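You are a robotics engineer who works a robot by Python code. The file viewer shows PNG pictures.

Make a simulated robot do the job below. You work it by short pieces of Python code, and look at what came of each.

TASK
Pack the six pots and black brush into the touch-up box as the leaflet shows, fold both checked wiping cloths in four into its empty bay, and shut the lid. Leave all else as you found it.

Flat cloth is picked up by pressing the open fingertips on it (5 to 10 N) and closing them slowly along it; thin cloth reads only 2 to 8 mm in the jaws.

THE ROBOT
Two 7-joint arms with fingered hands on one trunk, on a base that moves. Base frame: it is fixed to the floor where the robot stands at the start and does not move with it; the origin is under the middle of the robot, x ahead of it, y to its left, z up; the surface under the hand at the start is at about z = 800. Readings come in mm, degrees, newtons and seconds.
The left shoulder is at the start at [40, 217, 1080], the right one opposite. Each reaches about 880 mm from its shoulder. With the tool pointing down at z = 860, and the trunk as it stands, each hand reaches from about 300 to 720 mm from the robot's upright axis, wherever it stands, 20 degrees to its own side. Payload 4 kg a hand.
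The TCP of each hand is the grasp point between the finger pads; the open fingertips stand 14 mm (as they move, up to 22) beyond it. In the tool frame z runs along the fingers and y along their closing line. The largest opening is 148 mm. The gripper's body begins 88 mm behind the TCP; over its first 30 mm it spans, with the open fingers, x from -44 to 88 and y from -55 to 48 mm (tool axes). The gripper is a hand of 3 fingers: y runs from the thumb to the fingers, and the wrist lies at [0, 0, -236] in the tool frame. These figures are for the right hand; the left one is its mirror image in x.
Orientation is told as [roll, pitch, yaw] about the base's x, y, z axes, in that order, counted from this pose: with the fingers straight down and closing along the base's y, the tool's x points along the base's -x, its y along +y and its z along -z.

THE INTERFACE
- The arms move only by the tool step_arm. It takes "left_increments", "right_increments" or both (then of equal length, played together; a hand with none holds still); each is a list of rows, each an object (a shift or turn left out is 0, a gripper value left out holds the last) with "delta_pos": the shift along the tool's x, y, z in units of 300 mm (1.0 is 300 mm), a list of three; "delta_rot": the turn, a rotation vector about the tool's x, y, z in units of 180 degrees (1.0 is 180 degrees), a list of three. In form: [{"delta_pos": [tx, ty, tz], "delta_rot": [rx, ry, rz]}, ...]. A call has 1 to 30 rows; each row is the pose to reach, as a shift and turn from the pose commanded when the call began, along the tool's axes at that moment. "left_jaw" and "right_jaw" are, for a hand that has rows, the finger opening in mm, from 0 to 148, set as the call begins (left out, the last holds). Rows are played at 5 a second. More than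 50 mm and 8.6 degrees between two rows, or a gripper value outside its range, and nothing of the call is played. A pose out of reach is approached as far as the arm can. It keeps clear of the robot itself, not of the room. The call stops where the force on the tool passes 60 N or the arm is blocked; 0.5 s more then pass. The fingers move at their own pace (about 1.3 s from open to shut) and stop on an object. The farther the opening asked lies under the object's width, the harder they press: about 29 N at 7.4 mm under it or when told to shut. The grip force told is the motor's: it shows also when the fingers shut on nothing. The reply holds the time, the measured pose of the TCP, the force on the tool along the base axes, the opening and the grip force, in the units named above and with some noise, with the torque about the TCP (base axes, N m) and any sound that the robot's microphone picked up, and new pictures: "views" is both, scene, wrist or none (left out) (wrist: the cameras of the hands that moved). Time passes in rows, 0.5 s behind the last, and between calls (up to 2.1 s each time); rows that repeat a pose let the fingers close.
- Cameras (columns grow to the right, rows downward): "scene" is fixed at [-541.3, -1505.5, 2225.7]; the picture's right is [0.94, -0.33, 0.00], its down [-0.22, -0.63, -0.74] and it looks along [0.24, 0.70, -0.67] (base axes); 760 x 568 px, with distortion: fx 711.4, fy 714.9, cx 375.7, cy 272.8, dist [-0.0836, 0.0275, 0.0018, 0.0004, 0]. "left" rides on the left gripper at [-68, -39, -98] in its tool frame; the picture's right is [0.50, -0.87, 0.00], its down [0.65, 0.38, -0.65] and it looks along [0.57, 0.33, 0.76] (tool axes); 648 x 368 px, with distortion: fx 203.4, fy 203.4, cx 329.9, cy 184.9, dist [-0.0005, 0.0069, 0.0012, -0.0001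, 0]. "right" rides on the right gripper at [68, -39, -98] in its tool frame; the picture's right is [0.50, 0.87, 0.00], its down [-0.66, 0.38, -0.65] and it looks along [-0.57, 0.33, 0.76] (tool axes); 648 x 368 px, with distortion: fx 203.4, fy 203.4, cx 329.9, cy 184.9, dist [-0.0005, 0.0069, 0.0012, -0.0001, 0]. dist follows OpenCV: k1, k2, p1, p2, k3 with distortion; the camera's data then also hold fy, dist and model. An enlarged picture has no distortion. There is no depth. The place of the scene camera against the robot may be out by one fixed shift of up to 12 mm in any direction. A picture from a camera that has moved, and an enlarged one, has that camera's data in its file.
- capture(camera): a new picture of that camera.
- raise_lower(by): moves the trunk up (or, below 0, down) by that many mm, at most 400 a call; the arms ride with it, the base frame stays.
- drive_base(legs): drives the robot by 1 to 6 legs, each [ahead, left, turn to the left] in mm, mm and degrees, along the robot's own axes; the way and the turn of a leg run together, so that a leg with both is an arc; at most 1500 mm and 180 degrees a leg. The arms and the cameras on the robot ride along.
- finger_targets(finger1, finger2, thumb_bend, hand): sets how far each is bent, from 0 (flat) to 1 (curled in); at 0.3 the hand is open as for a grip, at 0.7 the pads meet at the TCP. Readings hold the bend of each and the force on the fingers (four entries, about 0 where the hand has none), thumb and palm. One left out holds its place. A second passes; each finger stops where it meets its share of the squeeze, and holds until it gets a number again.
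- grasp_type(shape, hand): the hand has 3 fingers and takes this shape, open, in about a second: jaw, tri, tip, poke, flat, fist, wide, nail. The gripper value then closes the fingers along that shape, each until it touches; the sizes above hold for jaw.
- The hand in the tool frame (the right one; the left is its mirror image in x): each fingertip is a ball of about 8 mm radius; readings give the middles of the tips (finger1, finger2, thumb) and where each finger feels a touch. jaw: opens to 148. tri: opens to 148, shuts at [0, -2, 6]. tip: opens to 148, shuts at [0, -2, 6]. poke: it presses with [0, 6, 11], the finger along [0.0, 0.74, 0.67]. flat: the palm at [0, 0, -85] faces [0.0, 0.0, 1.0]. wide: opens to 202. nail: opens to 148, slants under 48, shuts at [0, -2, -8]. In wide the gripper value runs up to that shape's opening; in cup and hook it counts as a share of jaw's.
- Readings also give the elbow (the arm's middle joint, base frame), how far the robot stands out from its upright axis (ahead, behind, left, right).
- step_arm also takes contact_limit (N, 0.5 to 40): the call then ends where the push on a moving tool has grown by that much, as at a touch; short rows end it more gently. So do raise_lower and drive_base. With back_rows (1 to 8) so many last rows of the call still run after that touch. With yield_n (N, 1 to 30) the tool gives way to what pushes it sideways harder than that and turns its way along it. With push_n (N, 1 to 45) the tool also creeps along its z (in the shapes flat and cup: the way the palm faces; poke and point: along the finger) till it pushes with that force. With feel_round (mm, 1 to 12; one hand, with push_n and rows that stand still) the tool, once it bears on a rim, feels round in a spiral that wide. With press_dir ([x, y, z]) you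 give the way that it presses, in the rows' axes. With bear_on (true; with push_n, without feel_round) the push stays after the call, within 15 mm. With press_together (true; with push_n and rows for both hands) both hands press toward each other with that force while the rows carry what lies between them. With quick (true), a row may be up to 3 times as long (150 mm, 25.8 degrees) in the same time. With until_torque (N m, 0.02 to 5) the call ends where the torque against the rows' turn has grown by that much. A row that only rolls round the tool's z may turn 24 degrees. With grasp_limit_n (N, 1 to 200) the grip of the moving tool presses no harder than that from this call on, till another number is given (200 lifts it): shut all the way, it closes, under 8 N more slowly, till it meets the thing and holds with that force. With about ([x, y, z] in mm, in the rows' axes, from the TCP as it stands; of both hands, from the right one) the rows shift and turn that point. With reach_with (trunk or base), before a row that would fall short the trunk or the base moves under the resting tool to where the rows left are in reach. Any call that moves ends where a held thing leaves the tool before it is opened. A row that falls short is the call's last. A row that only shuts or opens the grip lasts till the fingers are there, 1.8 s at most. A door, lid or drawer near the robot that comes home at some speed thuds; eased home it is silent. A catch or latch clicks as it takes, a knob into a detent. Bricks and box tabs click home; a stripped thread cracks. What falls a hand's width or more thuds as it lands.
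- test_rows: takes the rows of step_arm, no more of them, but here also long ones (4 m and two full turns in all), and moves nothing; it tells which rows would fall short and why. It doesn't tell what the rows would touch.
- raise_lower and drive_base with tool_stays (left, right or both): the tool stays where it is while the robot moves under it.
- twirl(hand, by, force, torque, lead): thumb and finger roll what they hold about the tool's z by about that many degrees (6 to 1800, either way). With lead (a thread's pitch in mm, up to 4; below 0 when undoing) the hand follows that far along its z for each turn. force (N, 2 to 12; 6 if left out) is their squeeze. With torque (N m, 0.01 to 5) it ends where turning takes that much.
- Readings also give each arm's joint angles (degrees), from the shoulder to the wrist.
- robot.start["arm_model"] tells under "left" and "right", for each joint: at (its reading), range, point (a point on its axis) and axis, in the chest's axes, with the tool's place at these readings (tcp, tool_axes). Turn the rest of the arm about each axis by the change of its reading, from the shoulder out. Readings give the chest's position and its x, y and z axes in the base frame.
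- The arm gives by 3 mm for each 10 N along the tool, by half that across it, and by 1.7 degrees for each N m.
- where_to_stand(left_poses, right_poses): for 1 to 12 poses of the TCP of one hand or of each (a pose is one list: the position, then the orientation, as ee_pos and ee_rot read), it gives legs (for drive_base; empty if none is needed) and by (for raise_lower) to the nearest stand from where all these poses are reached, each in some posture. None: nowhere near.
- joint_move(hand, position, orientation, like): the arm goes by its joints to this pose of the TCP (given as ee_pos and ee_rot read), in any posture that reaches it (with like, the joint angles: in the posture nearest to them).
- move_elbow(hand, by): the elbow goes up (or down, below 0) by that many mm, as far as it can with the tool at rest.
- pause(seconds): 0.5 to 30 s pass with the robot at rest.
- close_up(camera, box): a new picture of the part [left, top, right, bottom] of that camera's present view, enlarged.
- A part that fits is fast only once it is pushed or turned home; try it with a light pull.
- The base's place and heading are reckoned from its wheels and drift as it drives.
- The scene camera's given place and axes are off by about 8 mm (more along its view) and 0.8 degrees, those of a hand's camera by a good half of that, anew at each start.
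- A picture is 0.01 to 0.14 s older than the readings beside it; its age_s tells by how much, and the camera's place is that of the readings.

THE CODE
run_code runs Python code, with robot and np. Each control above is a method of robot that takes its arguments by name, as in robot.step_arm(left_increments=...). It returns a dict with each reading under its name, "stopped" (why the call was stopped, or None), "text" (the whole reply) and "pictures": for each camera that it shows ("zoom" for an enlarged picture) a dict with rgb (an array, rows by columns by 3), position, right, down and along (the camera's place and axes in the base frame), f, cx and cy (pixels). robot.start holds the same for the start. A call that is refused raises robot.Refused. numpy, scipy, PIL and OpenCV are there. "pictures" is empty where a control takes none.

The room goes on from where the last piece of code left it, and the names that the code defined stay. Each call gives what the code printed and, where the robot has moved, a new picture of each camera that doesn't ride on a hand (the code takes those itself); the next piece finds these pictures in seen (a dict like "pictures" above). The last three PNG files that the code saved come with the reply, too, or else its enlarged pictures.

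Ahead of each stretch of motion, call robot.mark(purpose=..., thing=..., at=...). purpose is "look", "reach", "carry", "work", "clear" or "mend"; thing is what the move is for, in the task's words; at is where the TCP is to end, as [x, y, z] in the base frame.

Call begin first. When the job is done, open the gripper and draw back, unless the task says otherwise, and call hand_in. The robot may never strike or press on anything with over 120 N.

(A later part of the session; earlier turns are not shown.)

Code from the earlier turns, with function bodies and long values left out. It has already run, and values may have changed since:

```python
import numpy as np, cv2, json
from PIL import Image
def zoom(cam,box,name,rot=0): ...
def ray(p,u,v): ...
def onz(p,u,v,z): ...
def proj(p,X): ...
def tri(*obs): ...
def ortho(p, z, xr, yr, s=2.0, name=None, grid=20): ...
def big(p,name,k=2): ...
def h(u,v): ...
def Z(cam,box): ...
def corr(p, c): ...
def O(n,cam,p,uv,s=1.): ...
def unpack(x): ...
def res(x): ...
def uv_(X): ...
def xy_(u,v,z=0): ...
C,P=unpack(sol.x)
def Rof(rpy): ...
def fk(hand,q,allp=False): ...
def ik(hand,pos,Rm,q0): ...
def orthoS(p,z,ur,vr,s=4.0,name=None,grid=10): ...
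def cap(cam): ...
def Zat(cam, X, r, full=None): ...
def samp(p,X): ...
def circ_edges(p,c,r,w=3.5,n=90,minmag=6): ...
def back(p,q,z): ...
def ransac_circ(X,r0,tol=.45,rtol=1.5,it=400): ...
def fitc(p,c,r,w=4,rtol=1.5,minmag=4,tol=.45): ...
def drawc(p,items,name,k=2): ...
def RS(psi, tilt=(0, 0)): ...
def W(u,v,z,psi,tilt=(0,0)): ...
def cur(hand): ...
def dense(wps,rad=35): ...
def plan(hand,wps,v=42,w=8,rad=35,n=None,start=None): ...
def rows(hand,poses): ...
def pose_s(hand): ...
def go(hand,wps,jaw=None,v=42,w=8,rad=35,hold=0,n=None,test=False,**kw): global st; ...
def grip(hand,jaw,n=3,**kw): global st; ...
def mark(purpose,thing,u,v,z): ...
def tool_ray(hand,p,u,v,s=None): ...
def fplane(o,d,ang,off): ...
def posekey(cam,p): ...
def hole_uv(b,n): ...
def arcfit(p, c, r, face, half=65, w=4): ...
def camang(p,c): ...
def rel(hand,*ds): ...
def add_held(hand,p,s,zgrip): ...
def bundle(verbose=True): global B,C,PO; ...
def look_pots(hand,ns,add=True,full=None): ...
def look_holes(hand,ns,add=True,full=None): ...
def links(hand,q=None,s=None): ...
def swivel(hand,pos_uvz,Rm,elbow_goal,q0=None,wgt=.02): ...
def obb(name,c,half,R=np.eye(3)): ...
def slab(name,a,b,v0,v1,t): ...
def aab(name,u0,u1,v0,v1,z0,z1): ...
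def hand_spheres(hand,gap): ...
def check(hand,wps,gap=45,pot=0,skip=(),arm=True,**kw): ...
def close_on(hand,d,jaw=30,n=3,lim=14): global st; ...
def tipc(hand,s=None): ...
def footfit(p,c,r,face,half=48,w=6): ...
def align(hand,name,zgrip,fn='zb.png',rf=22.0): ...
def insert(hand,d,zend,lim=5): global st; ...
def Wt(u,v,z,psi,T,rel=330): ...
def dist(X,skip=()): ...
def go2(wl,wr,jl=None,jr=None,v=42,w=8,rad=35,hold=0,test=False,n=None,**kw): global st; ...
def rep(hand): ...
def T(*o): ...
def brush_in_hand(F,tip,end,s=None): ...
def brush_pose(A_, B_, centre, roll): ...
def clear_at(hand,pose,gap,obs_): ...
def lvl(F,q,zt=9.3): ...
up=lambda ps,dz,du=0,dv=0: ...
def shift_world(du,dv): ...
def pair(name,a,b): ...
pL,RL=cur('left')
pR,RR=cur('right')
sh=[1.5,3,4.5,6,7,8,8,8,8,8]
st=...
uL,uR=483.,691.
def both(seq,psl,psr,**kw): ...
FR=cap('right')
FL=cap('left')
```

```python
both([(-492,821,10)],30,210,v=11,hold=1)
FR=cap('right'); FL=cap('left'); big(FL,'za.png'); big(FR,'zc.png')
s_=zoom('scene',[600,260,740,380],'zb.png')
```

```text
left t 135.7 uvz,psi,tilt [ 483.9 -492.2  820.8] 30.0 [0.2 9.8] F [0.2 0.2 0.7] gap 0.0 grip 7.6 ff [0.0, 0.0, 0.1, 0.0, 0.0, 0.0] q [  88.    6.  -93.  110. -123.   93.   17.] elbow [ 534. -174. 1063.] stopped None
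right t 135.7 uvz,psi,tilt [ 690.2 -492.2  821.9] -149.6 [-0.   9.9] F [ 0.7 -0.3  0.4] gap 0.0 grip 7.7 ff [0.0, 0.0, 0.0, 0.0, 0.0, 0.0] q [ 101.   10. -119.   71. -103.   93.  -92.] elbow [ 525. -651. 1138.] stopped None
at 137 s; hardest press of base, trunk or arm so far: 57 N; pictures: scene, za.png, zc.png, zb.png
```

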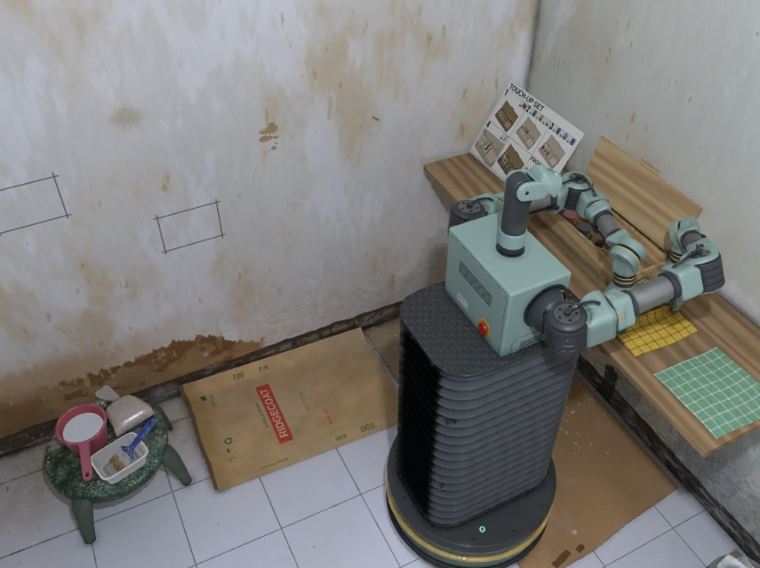

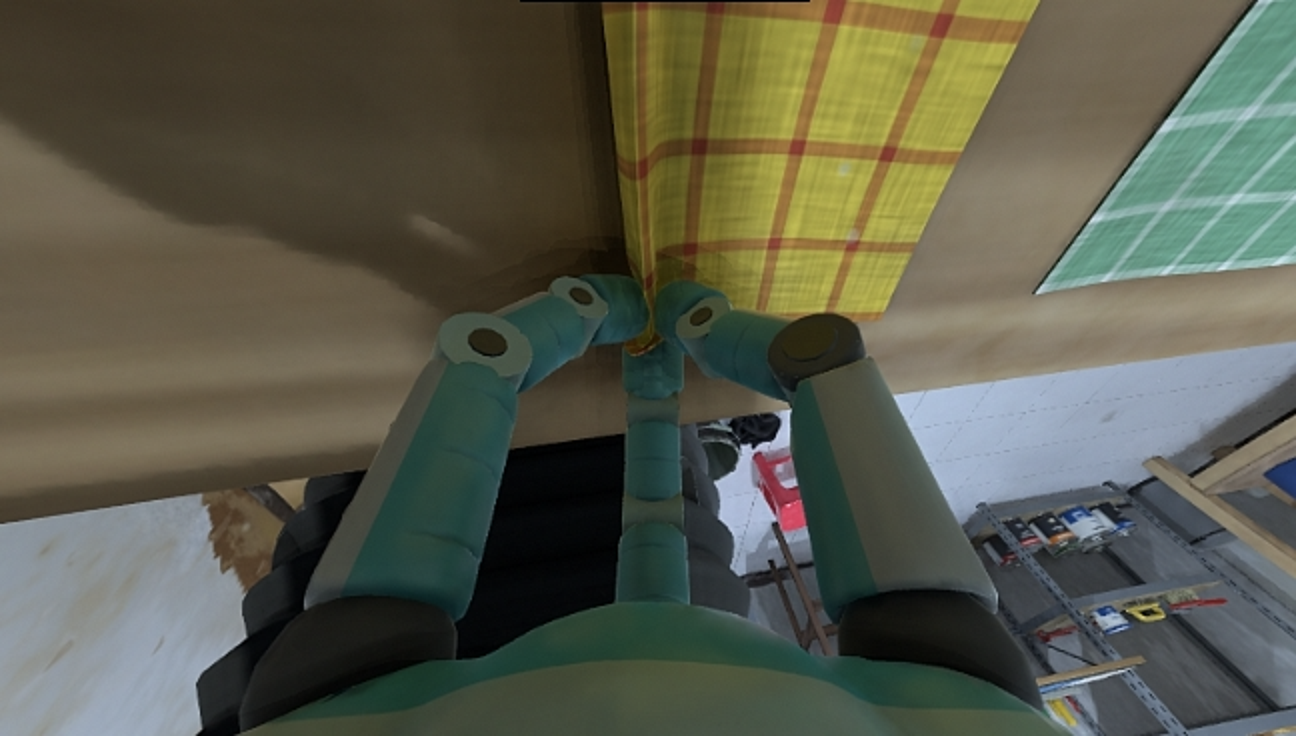

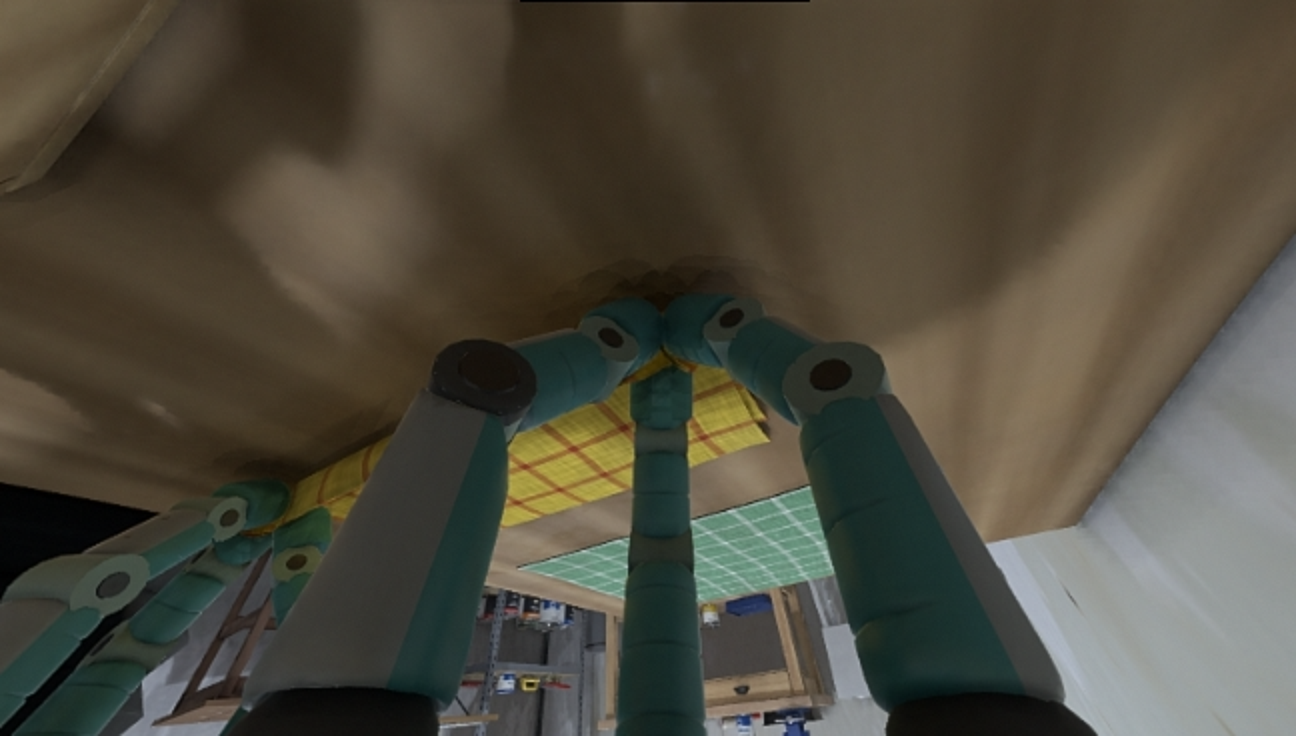

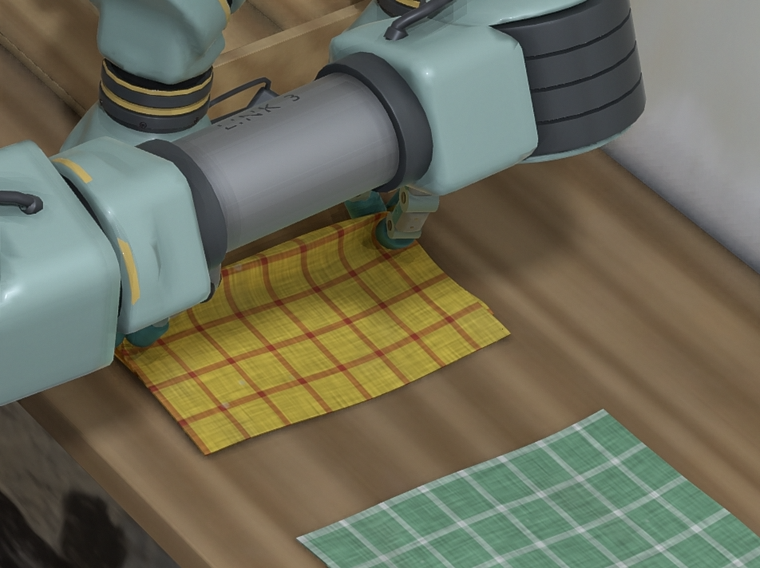

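```python
mark('clear','yellow checked cloth',690,-500,885)
pL,RL=cur('left'); pR,RR=cur('right')
st=robot.step_arm(left_increments=rows('left',[(pL+[0,0,z],RL) for z in (1,3)]),right_increments=rows('right',[(pR+[0,0,z],RR) for z in (1,3)]),left_jaw=50,right_jaw=50); rep('left'); rep('right')
FR=cap('right'); FL=cap('left'); pair('za.png',Image.fromarray(FL['rgb']),Image.fromarray(FR['rgb']))
s_=zoom('scene',[600,280,720,370],'zb.png')
```

```text
left t 137.7 uvz,psi,tilt [ 483.7 -490.9  823.4] 30.0 [ 0.2 10. ] F [ 0.7  0.1 -0.6] gap 49.6 grip 0.0 ff [0.0, 0.0, 0.0, 0.0, 0.0, 0.0] q [  88.    6.  -93.  110. -122.   93.   17.] elbow [ 534. -176. 1064.] stopped None
right t 137.7 uvz,psi,tilt [ 690.9 -490.8  822.6] -149.6 [-0.   9.9] F [0.2 1.  0.2] gap 48.8 grip 0.0 ff [0.0, 0.1, 0.0, 0.0, 0.0, 0.0] q [ 102.   10. -119.   71. -103.   93.  -92.] elbow [ 526. -651. 1135.] stopped None
at 138 s; hardest press of base, trunk or arm so far: 57 N; pictures: scene, za.png, zb.png
```

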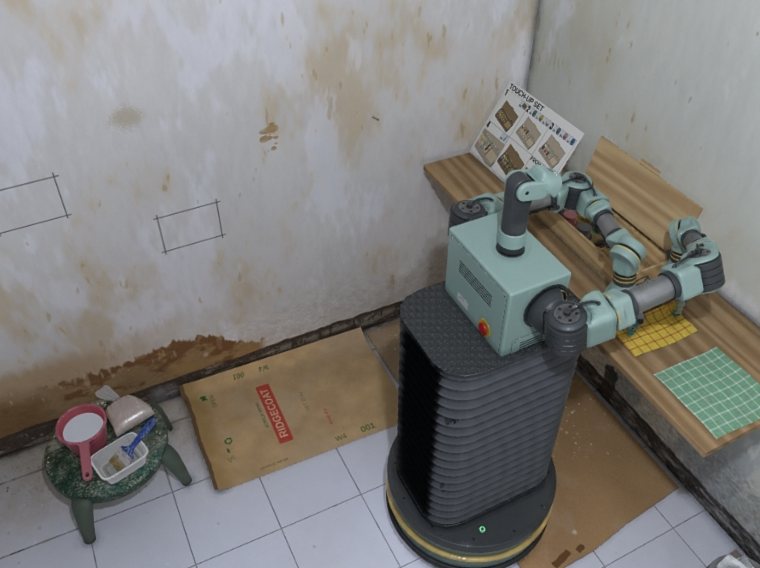

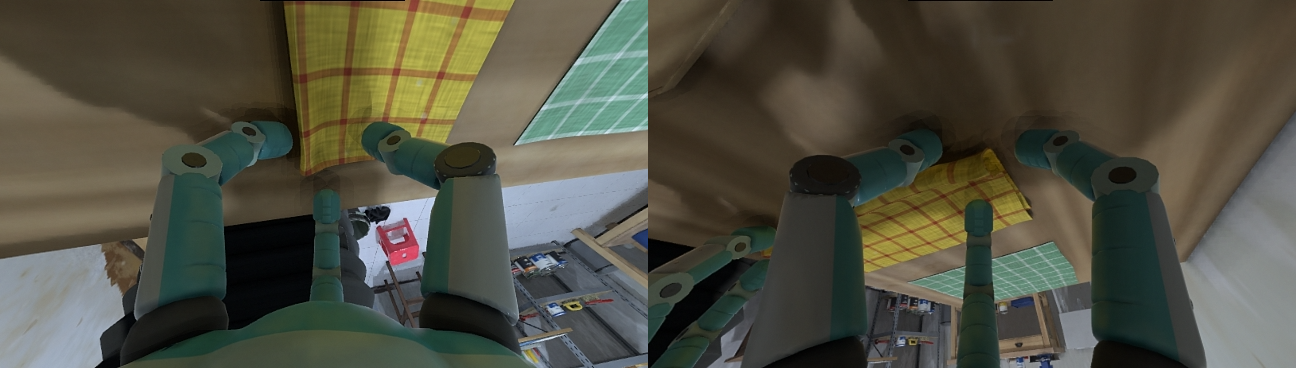

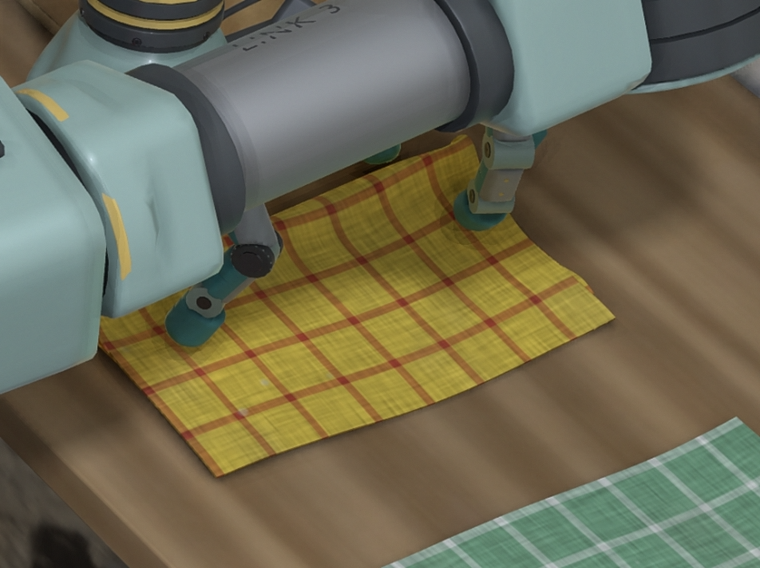

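```python
a=Z('right',[300,135,400,235]); big(a,'za.png')
b=Z('left',[280,60,480,190]); big(b,'zb.png')
sc=Z('scene',[600,285,720,365]); 
pair('zc.png',orthoS(corr(sc,C['scene']),803,(440,730),(-620,-450),3,None,20),orthoS(corr(FL,C['left']),803,(440,730),(-620,-450),3,None,20))
```

```text
at 138 s; hardest press of base, trunk or arm so far: 57 N; pictures: za.png, zb.png, zc.png
```

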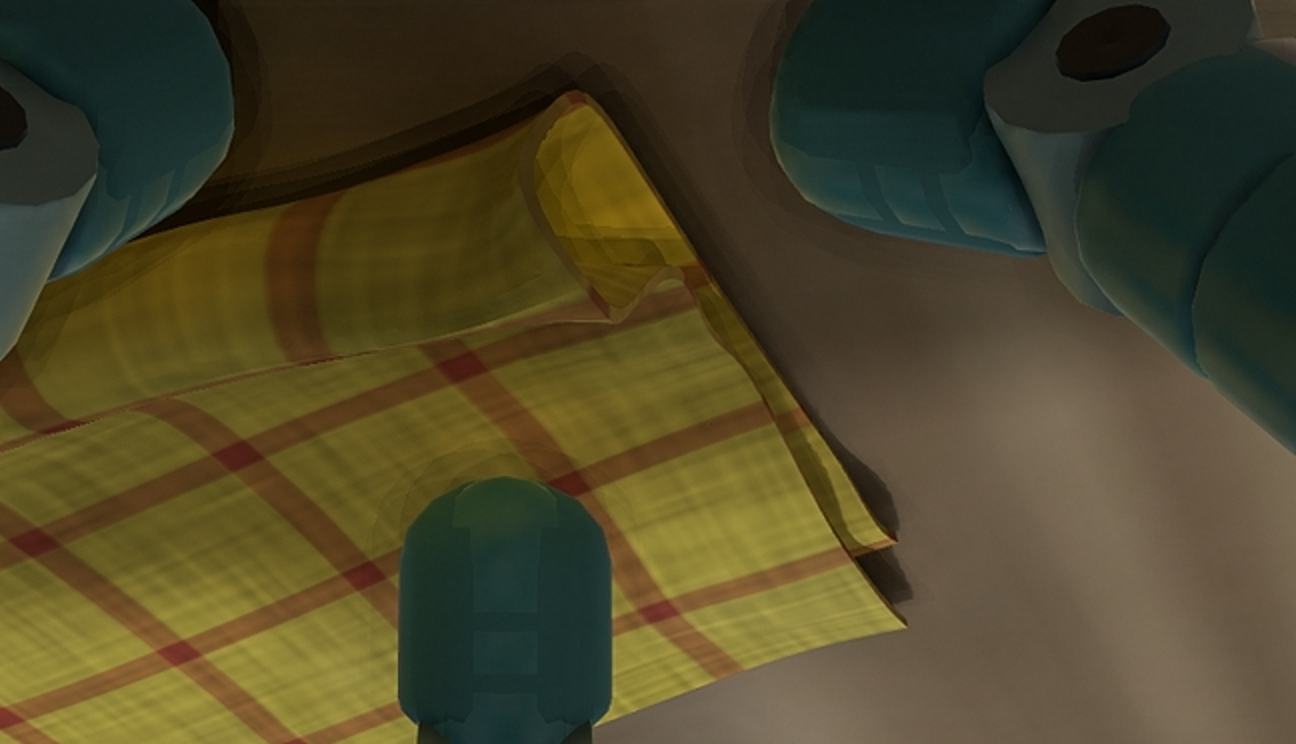

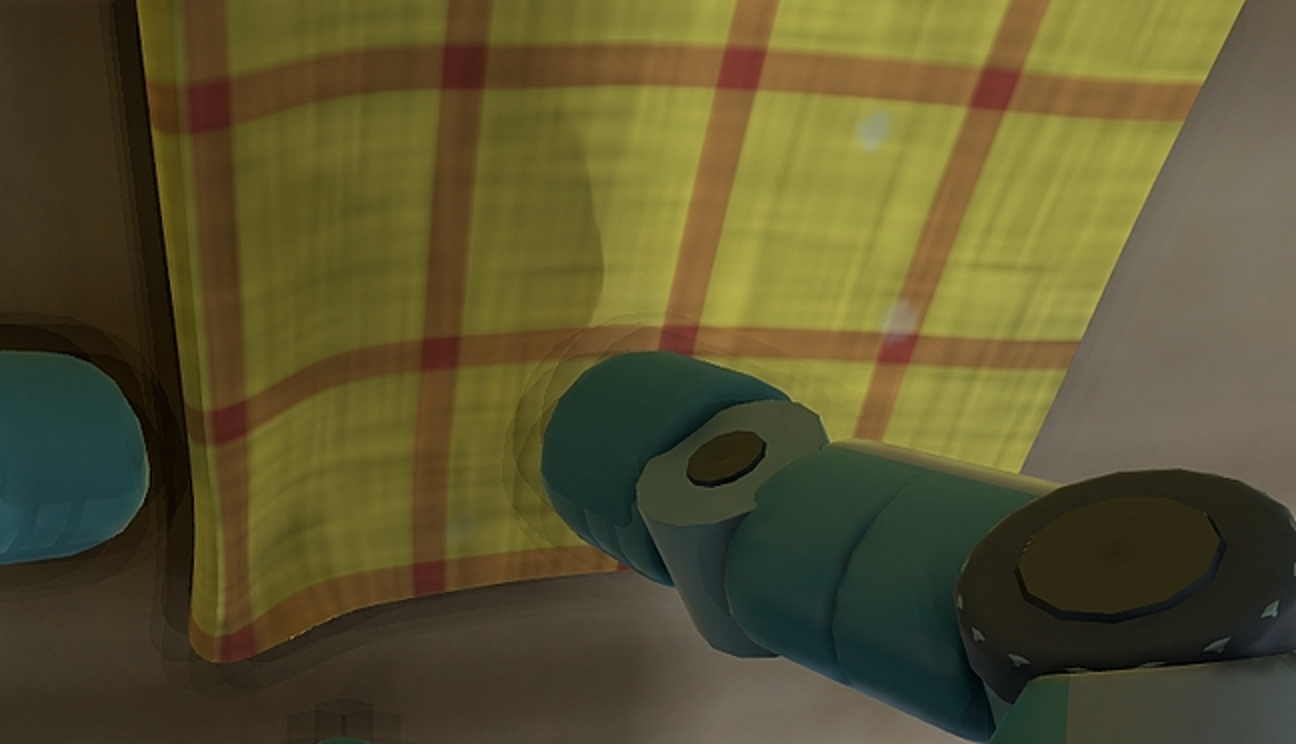

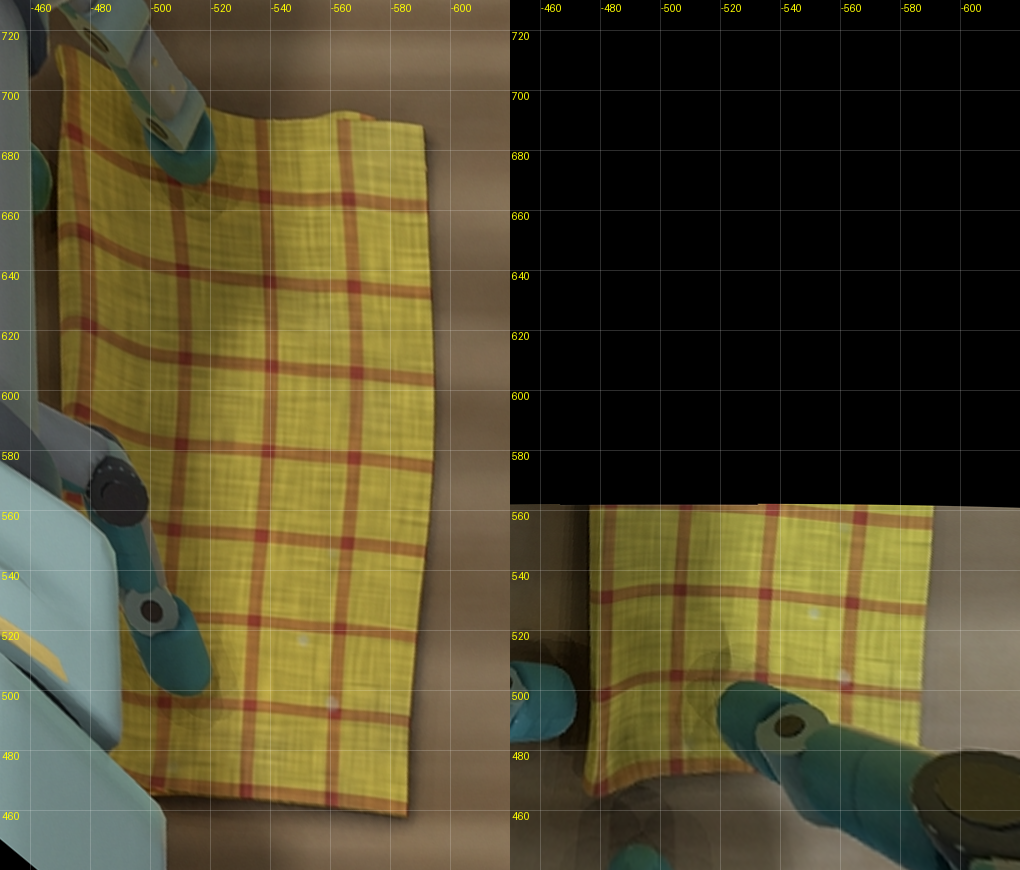

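```python
pl=[W(484,-489,862,32,(0,8)),W(530,-470,872,45,(0,4)),W(581,-471.5,850,60)]
pr=[W(691,-492,862,207,(0,8)),W(670,-600,878,165),W(590,-630,870,120)]
check('left',pl+[W(581,-471.5,817,60),W(581,-483,825,60,(0,18))],gap=50,skip=('shelf',),rad=25)
go2(pl+[W(581,-471.5,817,60)],pr,rad=25,test=True)
go2(pl+[W(581,-471.5,817,60),W(581,-483,828,60,(0,18)),W(581,-483,828,60,(0,18)),W(581,-483,828,60,(0,18))],pr+[W(590,-630,870,120),W(590,-630,870,120),W(581,-570,850,120),W(581,-558,817,120)],rad=5,test=True,n=30)
```

```text
10 rows; [(('finger', 'rightw'), (np.float64(20.0), array([ 581., -478.,  822.]))), (('cam', 'rightw'), (np.float64(20.8), array([ 581., -483.,  825.])))]
 q min [  96.    1. -103.   89. -112.   70.   24.    0.] 
 q max [ 106.   11. -100.  112. -102.   93.   36.    0.] 
 q end [  96.   11. -103.   97. -104.   70.   36.    0.] elbow [ 530. -142. 1107.]
14 every row is in reach
left fingertips at the last pose, as now bent (base frame): [[633.0, -361.0, 811.0], [610.0, -412.0, 811.0], [667.0, -406.0, 811.0]]
right fingertips at the last pose, as now bent (base frame): [[670.0, -582.0, 865.0], [636.0, -537.0, 865.0], [692.0, -530.0, 865.0]]
30 every row is in reach
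left fingertips at the last pose, as now bent (base frame): [[635.0, -376.0, 813.0], [612.0, -425.0, 827.0], [669.0, -418.0, 828.0]]
right fingertips at the last pose, as now bent (base frame): [[652.0, -512.0, 812.0], [618.0, -467.0, 812.0], [674.0, -460.0, 812.0]]
at 138 s; hardest press of base, trunk or arm so far: 57 N; pictures: scene
```

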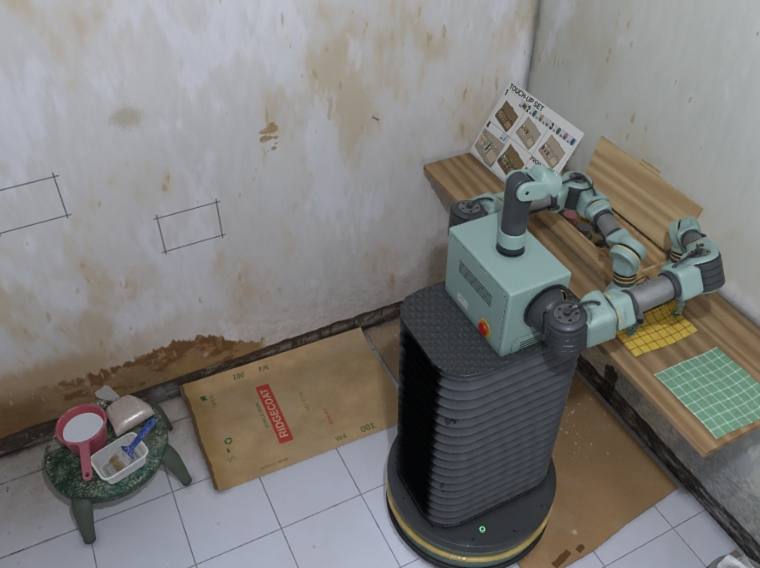

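```python
def hh(a,b,gl,gr):
    best=(1e9,)
    for x,r,n in hand_spheres('left',gl):
        X=a[0]+a[1]@x
        for y,r2,n2 in hand_spheres('right',gr):
            d=np.linalg.norm(X-b[0]-b[1]@y)-r-r2
            if d<best[0]: best=(round(float(d),1),n,n2)
    return best
def check2(wl,wr,gl,gr,v=42,w=8,rad=35,n=None):
    n=n or max(len(plan('left',wl,v,w,rad)),len(plan('right',wr,v,w,rad)))
    o=[hh(a,b,gl,gr) for a,b in zip(plan('left',wl,v,w,rad,n),plan('right',wr,v,w,rad,n))]; print(n,'hand-hand min',min(o),'end',o[-1]); return min(o)[0]
print(hh(W(581,-483,828,60,(0,18)),W(581,-570,817,120),0,50),hh(W(581,-483,828,60,(0,18)),W(581,-557,817,120),0,0))
if check2(pl,pr,50,50,rad=25)>10:
    mark('reach','yellow checked cloth',581,-471.5,817)
    go2(pl,pr,rad=25,hold=1)
    FR=cap('right'); FL=cap('left'); pair('za.png',Image.fromarray(FL['rgb']),Image.fromarray(FR['rgb']))
    pair('zc.png',orthoS(corr(FL,C['left']),805,(440,730),(-620,-440),3,None,20),orthoS(corr(FR,C['right']),805,(440,730),(-620,-440),3,None,20))
```

```text
(23.7, 'palm', 'palm') (10.8, 'palm', 'palm')
14 hand-hand min (39.9, 'wrist', 'wrist') end (40.0, 'wrist', 'wrist')
left t 141.0 uvz,psi,tilt [ 580.2 -471.9  850. ] 60.0 [-0.1 -0. ] F [-1.4 -0.8 -0.3] gap 49.4 grip 0.1 ff [0.1, 0.1, 0.0, 0.0, 0.0, 0.0] q [  94.    2.  -95.   86. -118.  103.   22.] elbow [ 533. -197. 1102.] stopped None
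right t 141.0 uvz,psi,tilt [ 588.9 -630.2  870.2] 120.1 [-0.4  0.2] F [ 0.6 -0.5 -0.1] gap 49.7 grip 0.0 ff [0.0, 0.0, 0.0, 0.0, 0.0, 0.0] q [ 108.   44. -111.  108. -108.   94.    1.] elbow [ 435. -851. 1153.] stopped None
at 141 s; hardest press of base, trunk or arm so far: 57 N; pictures: scene, za.png, zc.png
```

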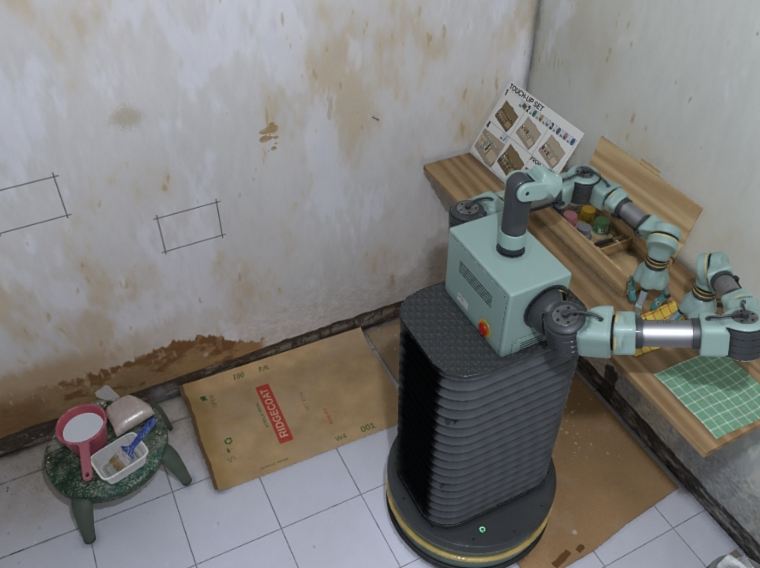

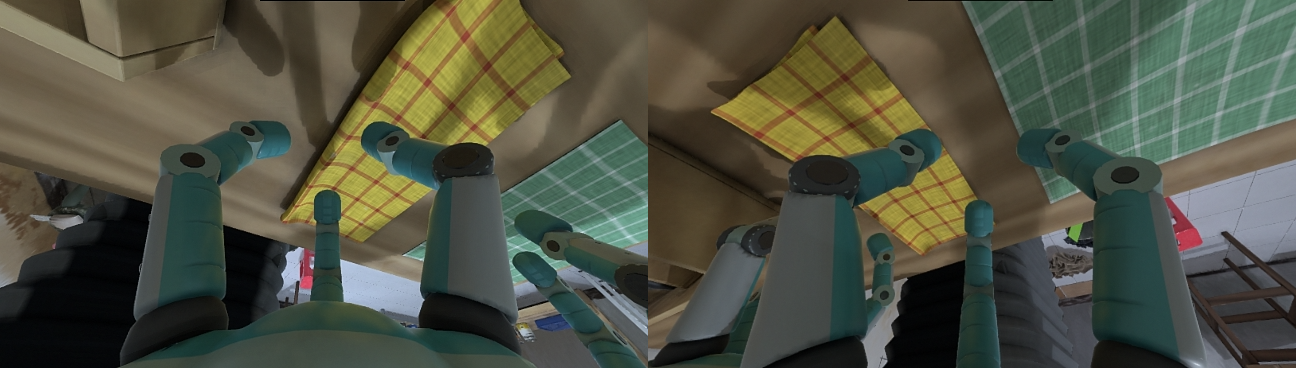

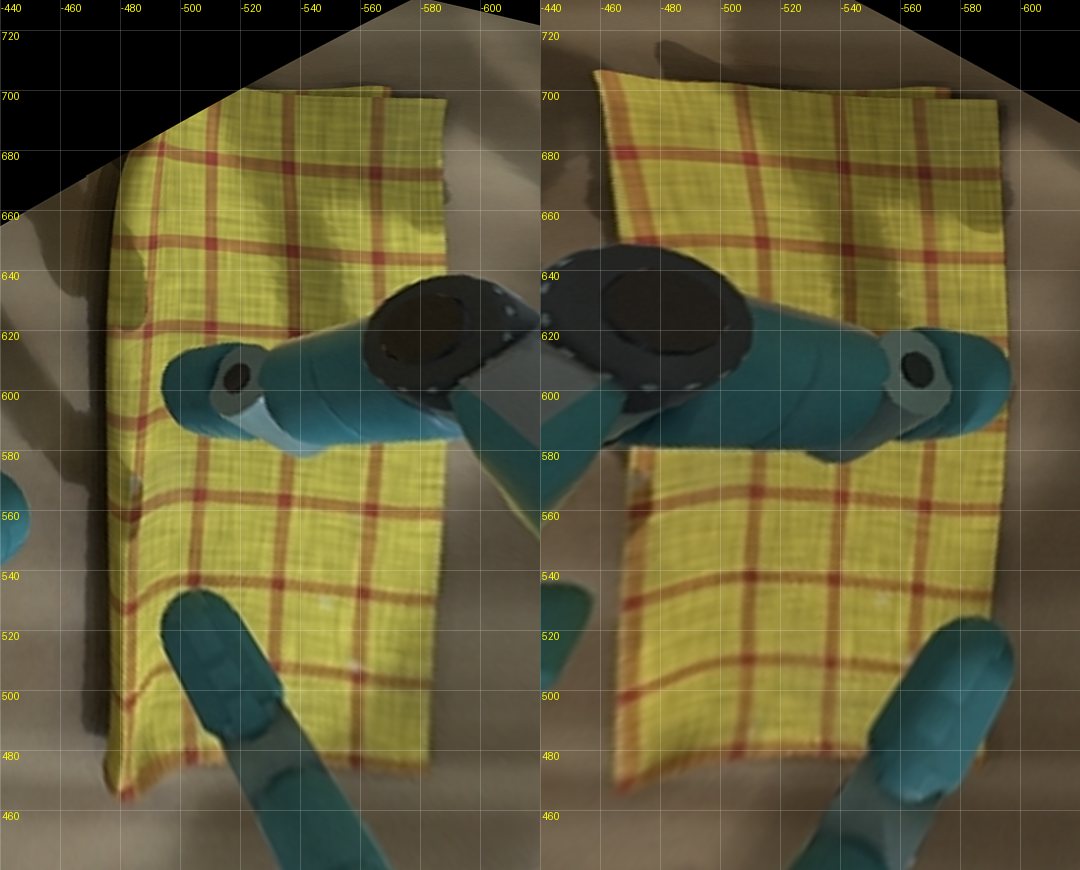

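```python
def press(hands,n=4,f=7):
    global st
    st=robot.step_arm(**{h_+'_increments':[{'delta_pos':[0,0,0]}]*n for h_ in hands},push_n=f)
    for h_ in hands: rep(h_)
def pinch(moves,f=7,sh=(.15,.33,.5,.68,.85,1,1,1,1,1)):
    global st
    a={}
    for h_,d in moves.items():
        p,R=cur(h_); a[h_+'_increments']=rows(h_,[(p+xy_(*d)*s,R) for s in sh]); a[h_+'_jaw']=0
    if f: a['push_n']=f
    st=robot.step_arm(**a,grasp_limit_n=7.5)
    for h_ in moves: rep(h_); print('   tips',st[h_+'_fingertips'])
go('left',[W(583.5,-474,821,60)],v=14)
press(['left'])
mark('work','yellow checked cloth: pinch',583.5,-484,817)
pinch({'left':(0,-10,0)})
FR=cap('right'); FL=cap('left'); big(FL,'za.png'); big(FR,'zb.png')
```

```text
left t 142.2 uvz,psi,tilt [ 582.9 -475.2  822.4] 60.0 [-0.2  0. ] F [-0.5  0.1  0.3] gap 49.4 grip 0.0 ff [0.0, 0.1, 0.1, 0.1, 0.1, 0.0] q [  91.    2.  -96.   85. -120.  102.   22.] elbow [ 530. -203. 1080.] stopped None
left t 143.2 uvz,psi,tilt [ 584.5 -475.1  815.3] 60.1 [-0.3  0.1] F [-0.4  0.5  7.3] gap 49.9 grip 0.1 ff [0.0, 0.0, 0.0, 0.0, 0.0, 0.0] q [  90.    2.  -96.   85. -120.  101.   22.] elbow [ 530. -199. 1071.] stopped None
left t 145.8 uvz,psi,tilt [ 584.9 -485.3  815.6] 59.9 [-0.4  0.1] F [-1.2 -0.7  7.3] gap 2.9 grip 7.8 ff [0.0, 0.0, 0.0, 0.0, 0.0, 0.0] q [  90.    0.  -96.   83. -120.  101.   22.] elbow [ 532. -211. 1072.] stopped None
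   tips [[-7.5, 4.5, 6.6], [10.4, 7.0, 6.8], [-0.2, -8.3, 6.5]]
at 146 s; hardest press of base, trunk or arm so far: 57 N; pictures: scene, za.png, zb.png
```

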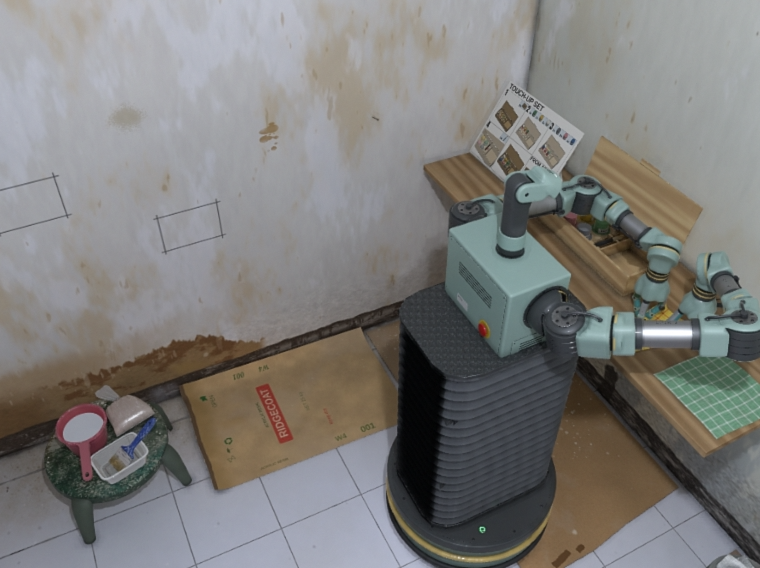

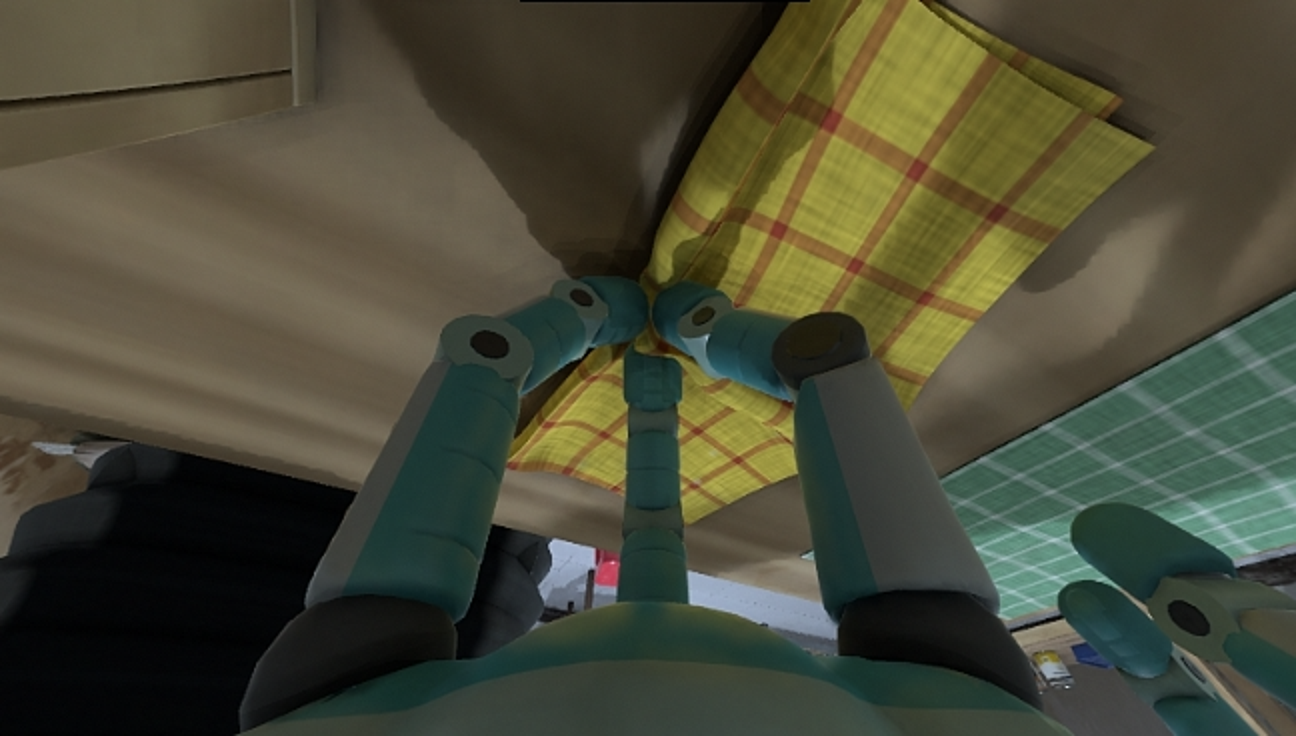

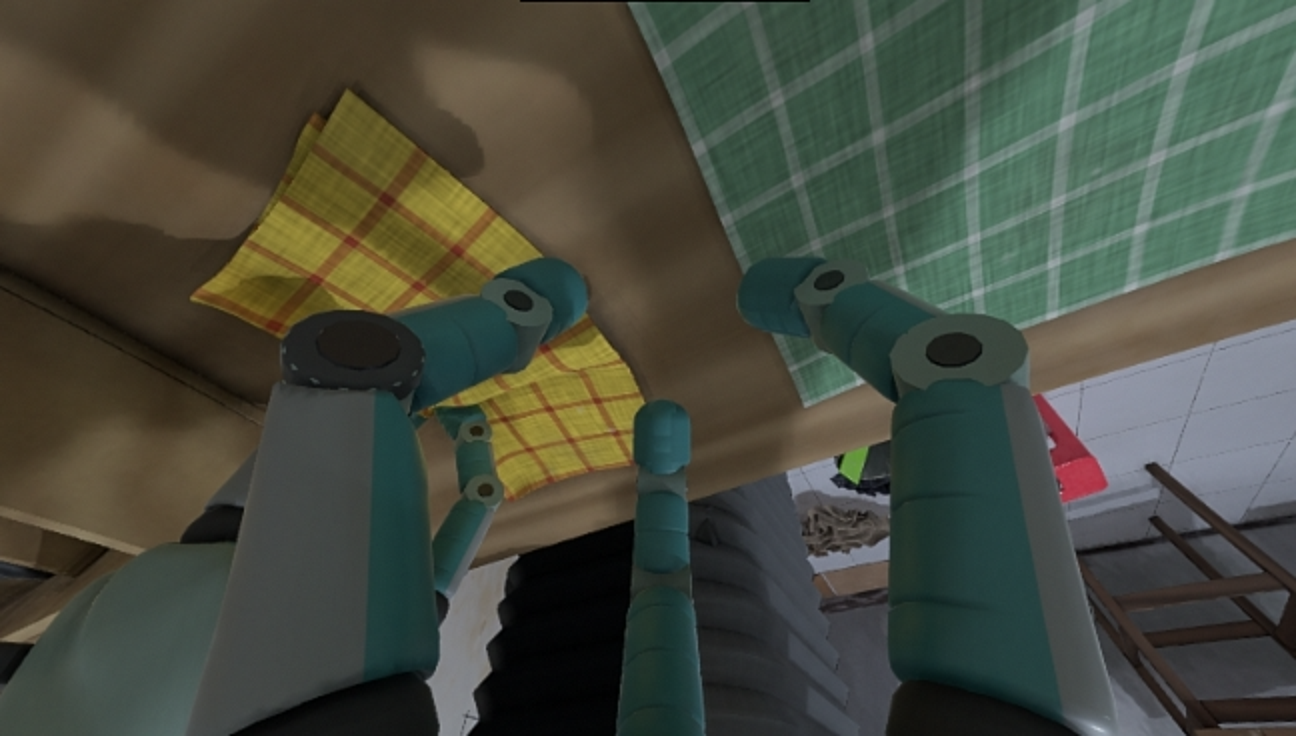

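```python
pair('za.png',orthoS(corr(FL,C['left']),805,(440,730),(-620,-440),3,None,20),orthoS(corr(FR,C['right']),805,(440,730),(-620,-440),3,None,20))
sc=Z('scene',[615,290,695,360]); big(sc,'zb.png',1)
```

```text
at 146 s; hardest press of base, trunk or arm so far: 57 N; pictures: za.png, zb.png
```

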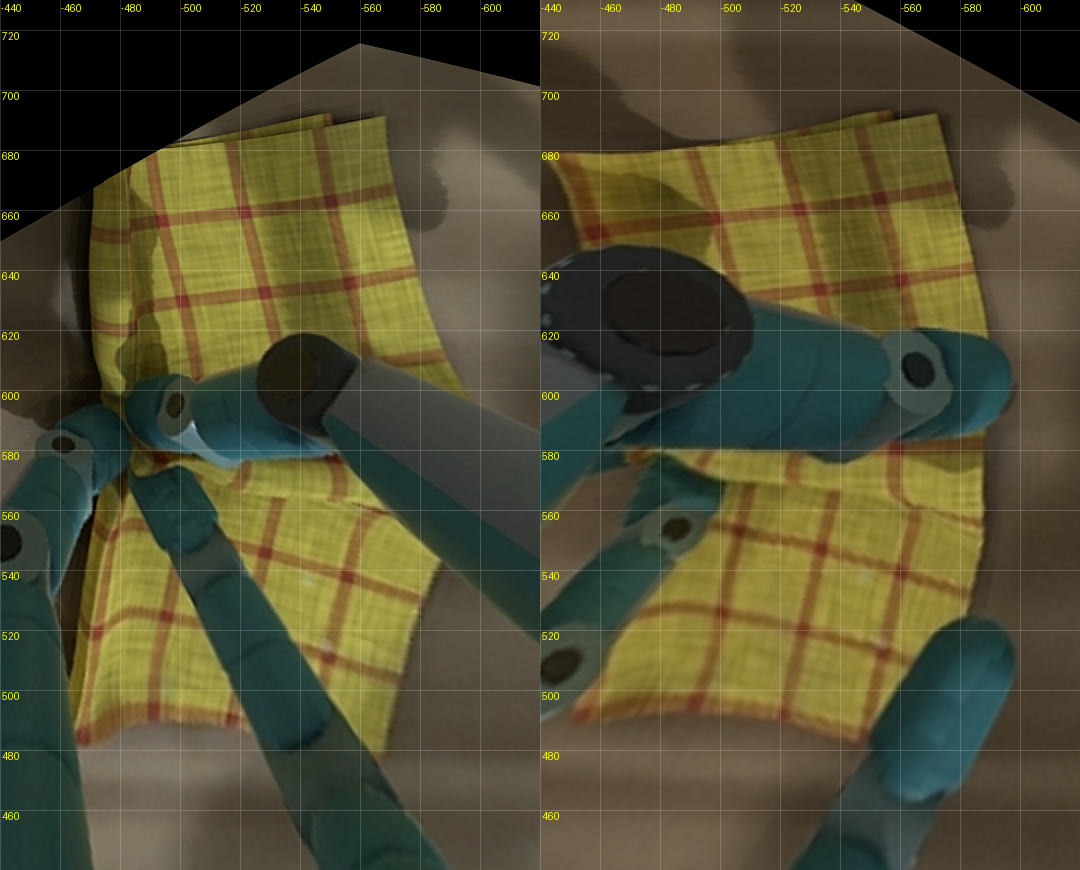

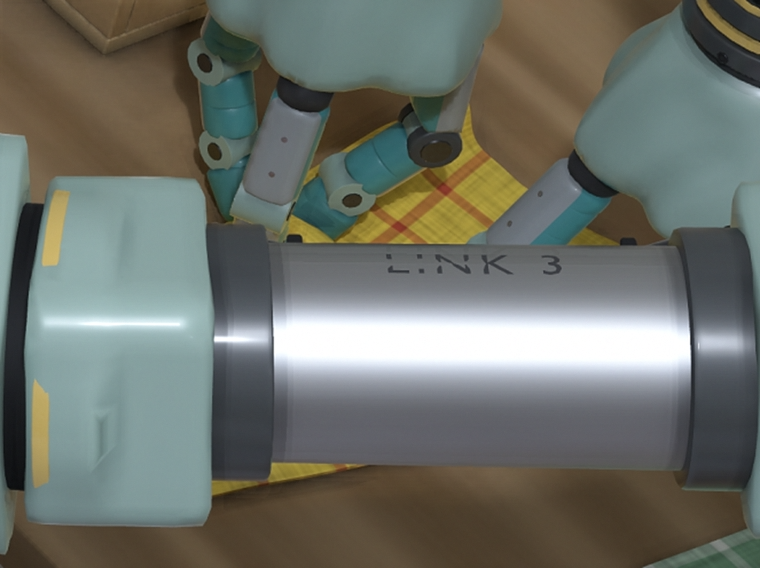

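```python
pl=[W(585,-484,826,60,(0,20))]; pr=[W(586,-610,866,120),W(584,-572,852,120)]
check2(pl,pr,0,50,v=12,w=4,rad=15)
mark('reach','yellow checked cloth',584,-572,817)
go2(pl,pr,v=12,w=4,rad=15,hold=1)
FR=cap('right'); FL=cap('left'); big(FL,'za.png'); big(FR,'zb.png')
pair('zc.png',orthoS(corr(FL,C['left']),805,(440,730),(-620,-440),3,None,20),orthoS(corr(FR,C['right']),805,(440,730),(-620,-440),3,None,20))
```

```text
7 hand-hand min (32.5, 'palm', 'palm') end (32.5, 'palm', 'palm')
left t 147.7 uvz,psi,tilt [ 585.1 -482.7  822.7] 60.3 [ 0.  19.3] F [ 0.1 -0.7  0. ] gap 2.4 grip 7.6 ff [0.0, 0.0, 0.0, 0.0, 0.0, 0.1] q [  82.   12.  -85.   95. -120.   88.   26.] elbow [ 527. -133. 1026.] stopped None
right t 147.7 uvz,psi,tilt [ 585.2 -572.8  853.4] 119.7 [0. 0.] F [-0.2  0.5 -0.3] gap 49.7 grip 0.1 ff [0.1, 0.0, 0.0, 0.1, 0.1, 0.1] q [ 104.   37. -108.  108. -109.   93.   10.] elbow [ 466. -813. 1141.] stopped None
at 148 s; hardest press of base, trunk or arm so far: 57 N; pictures: scene, za.png, zb.png, zc.png
```

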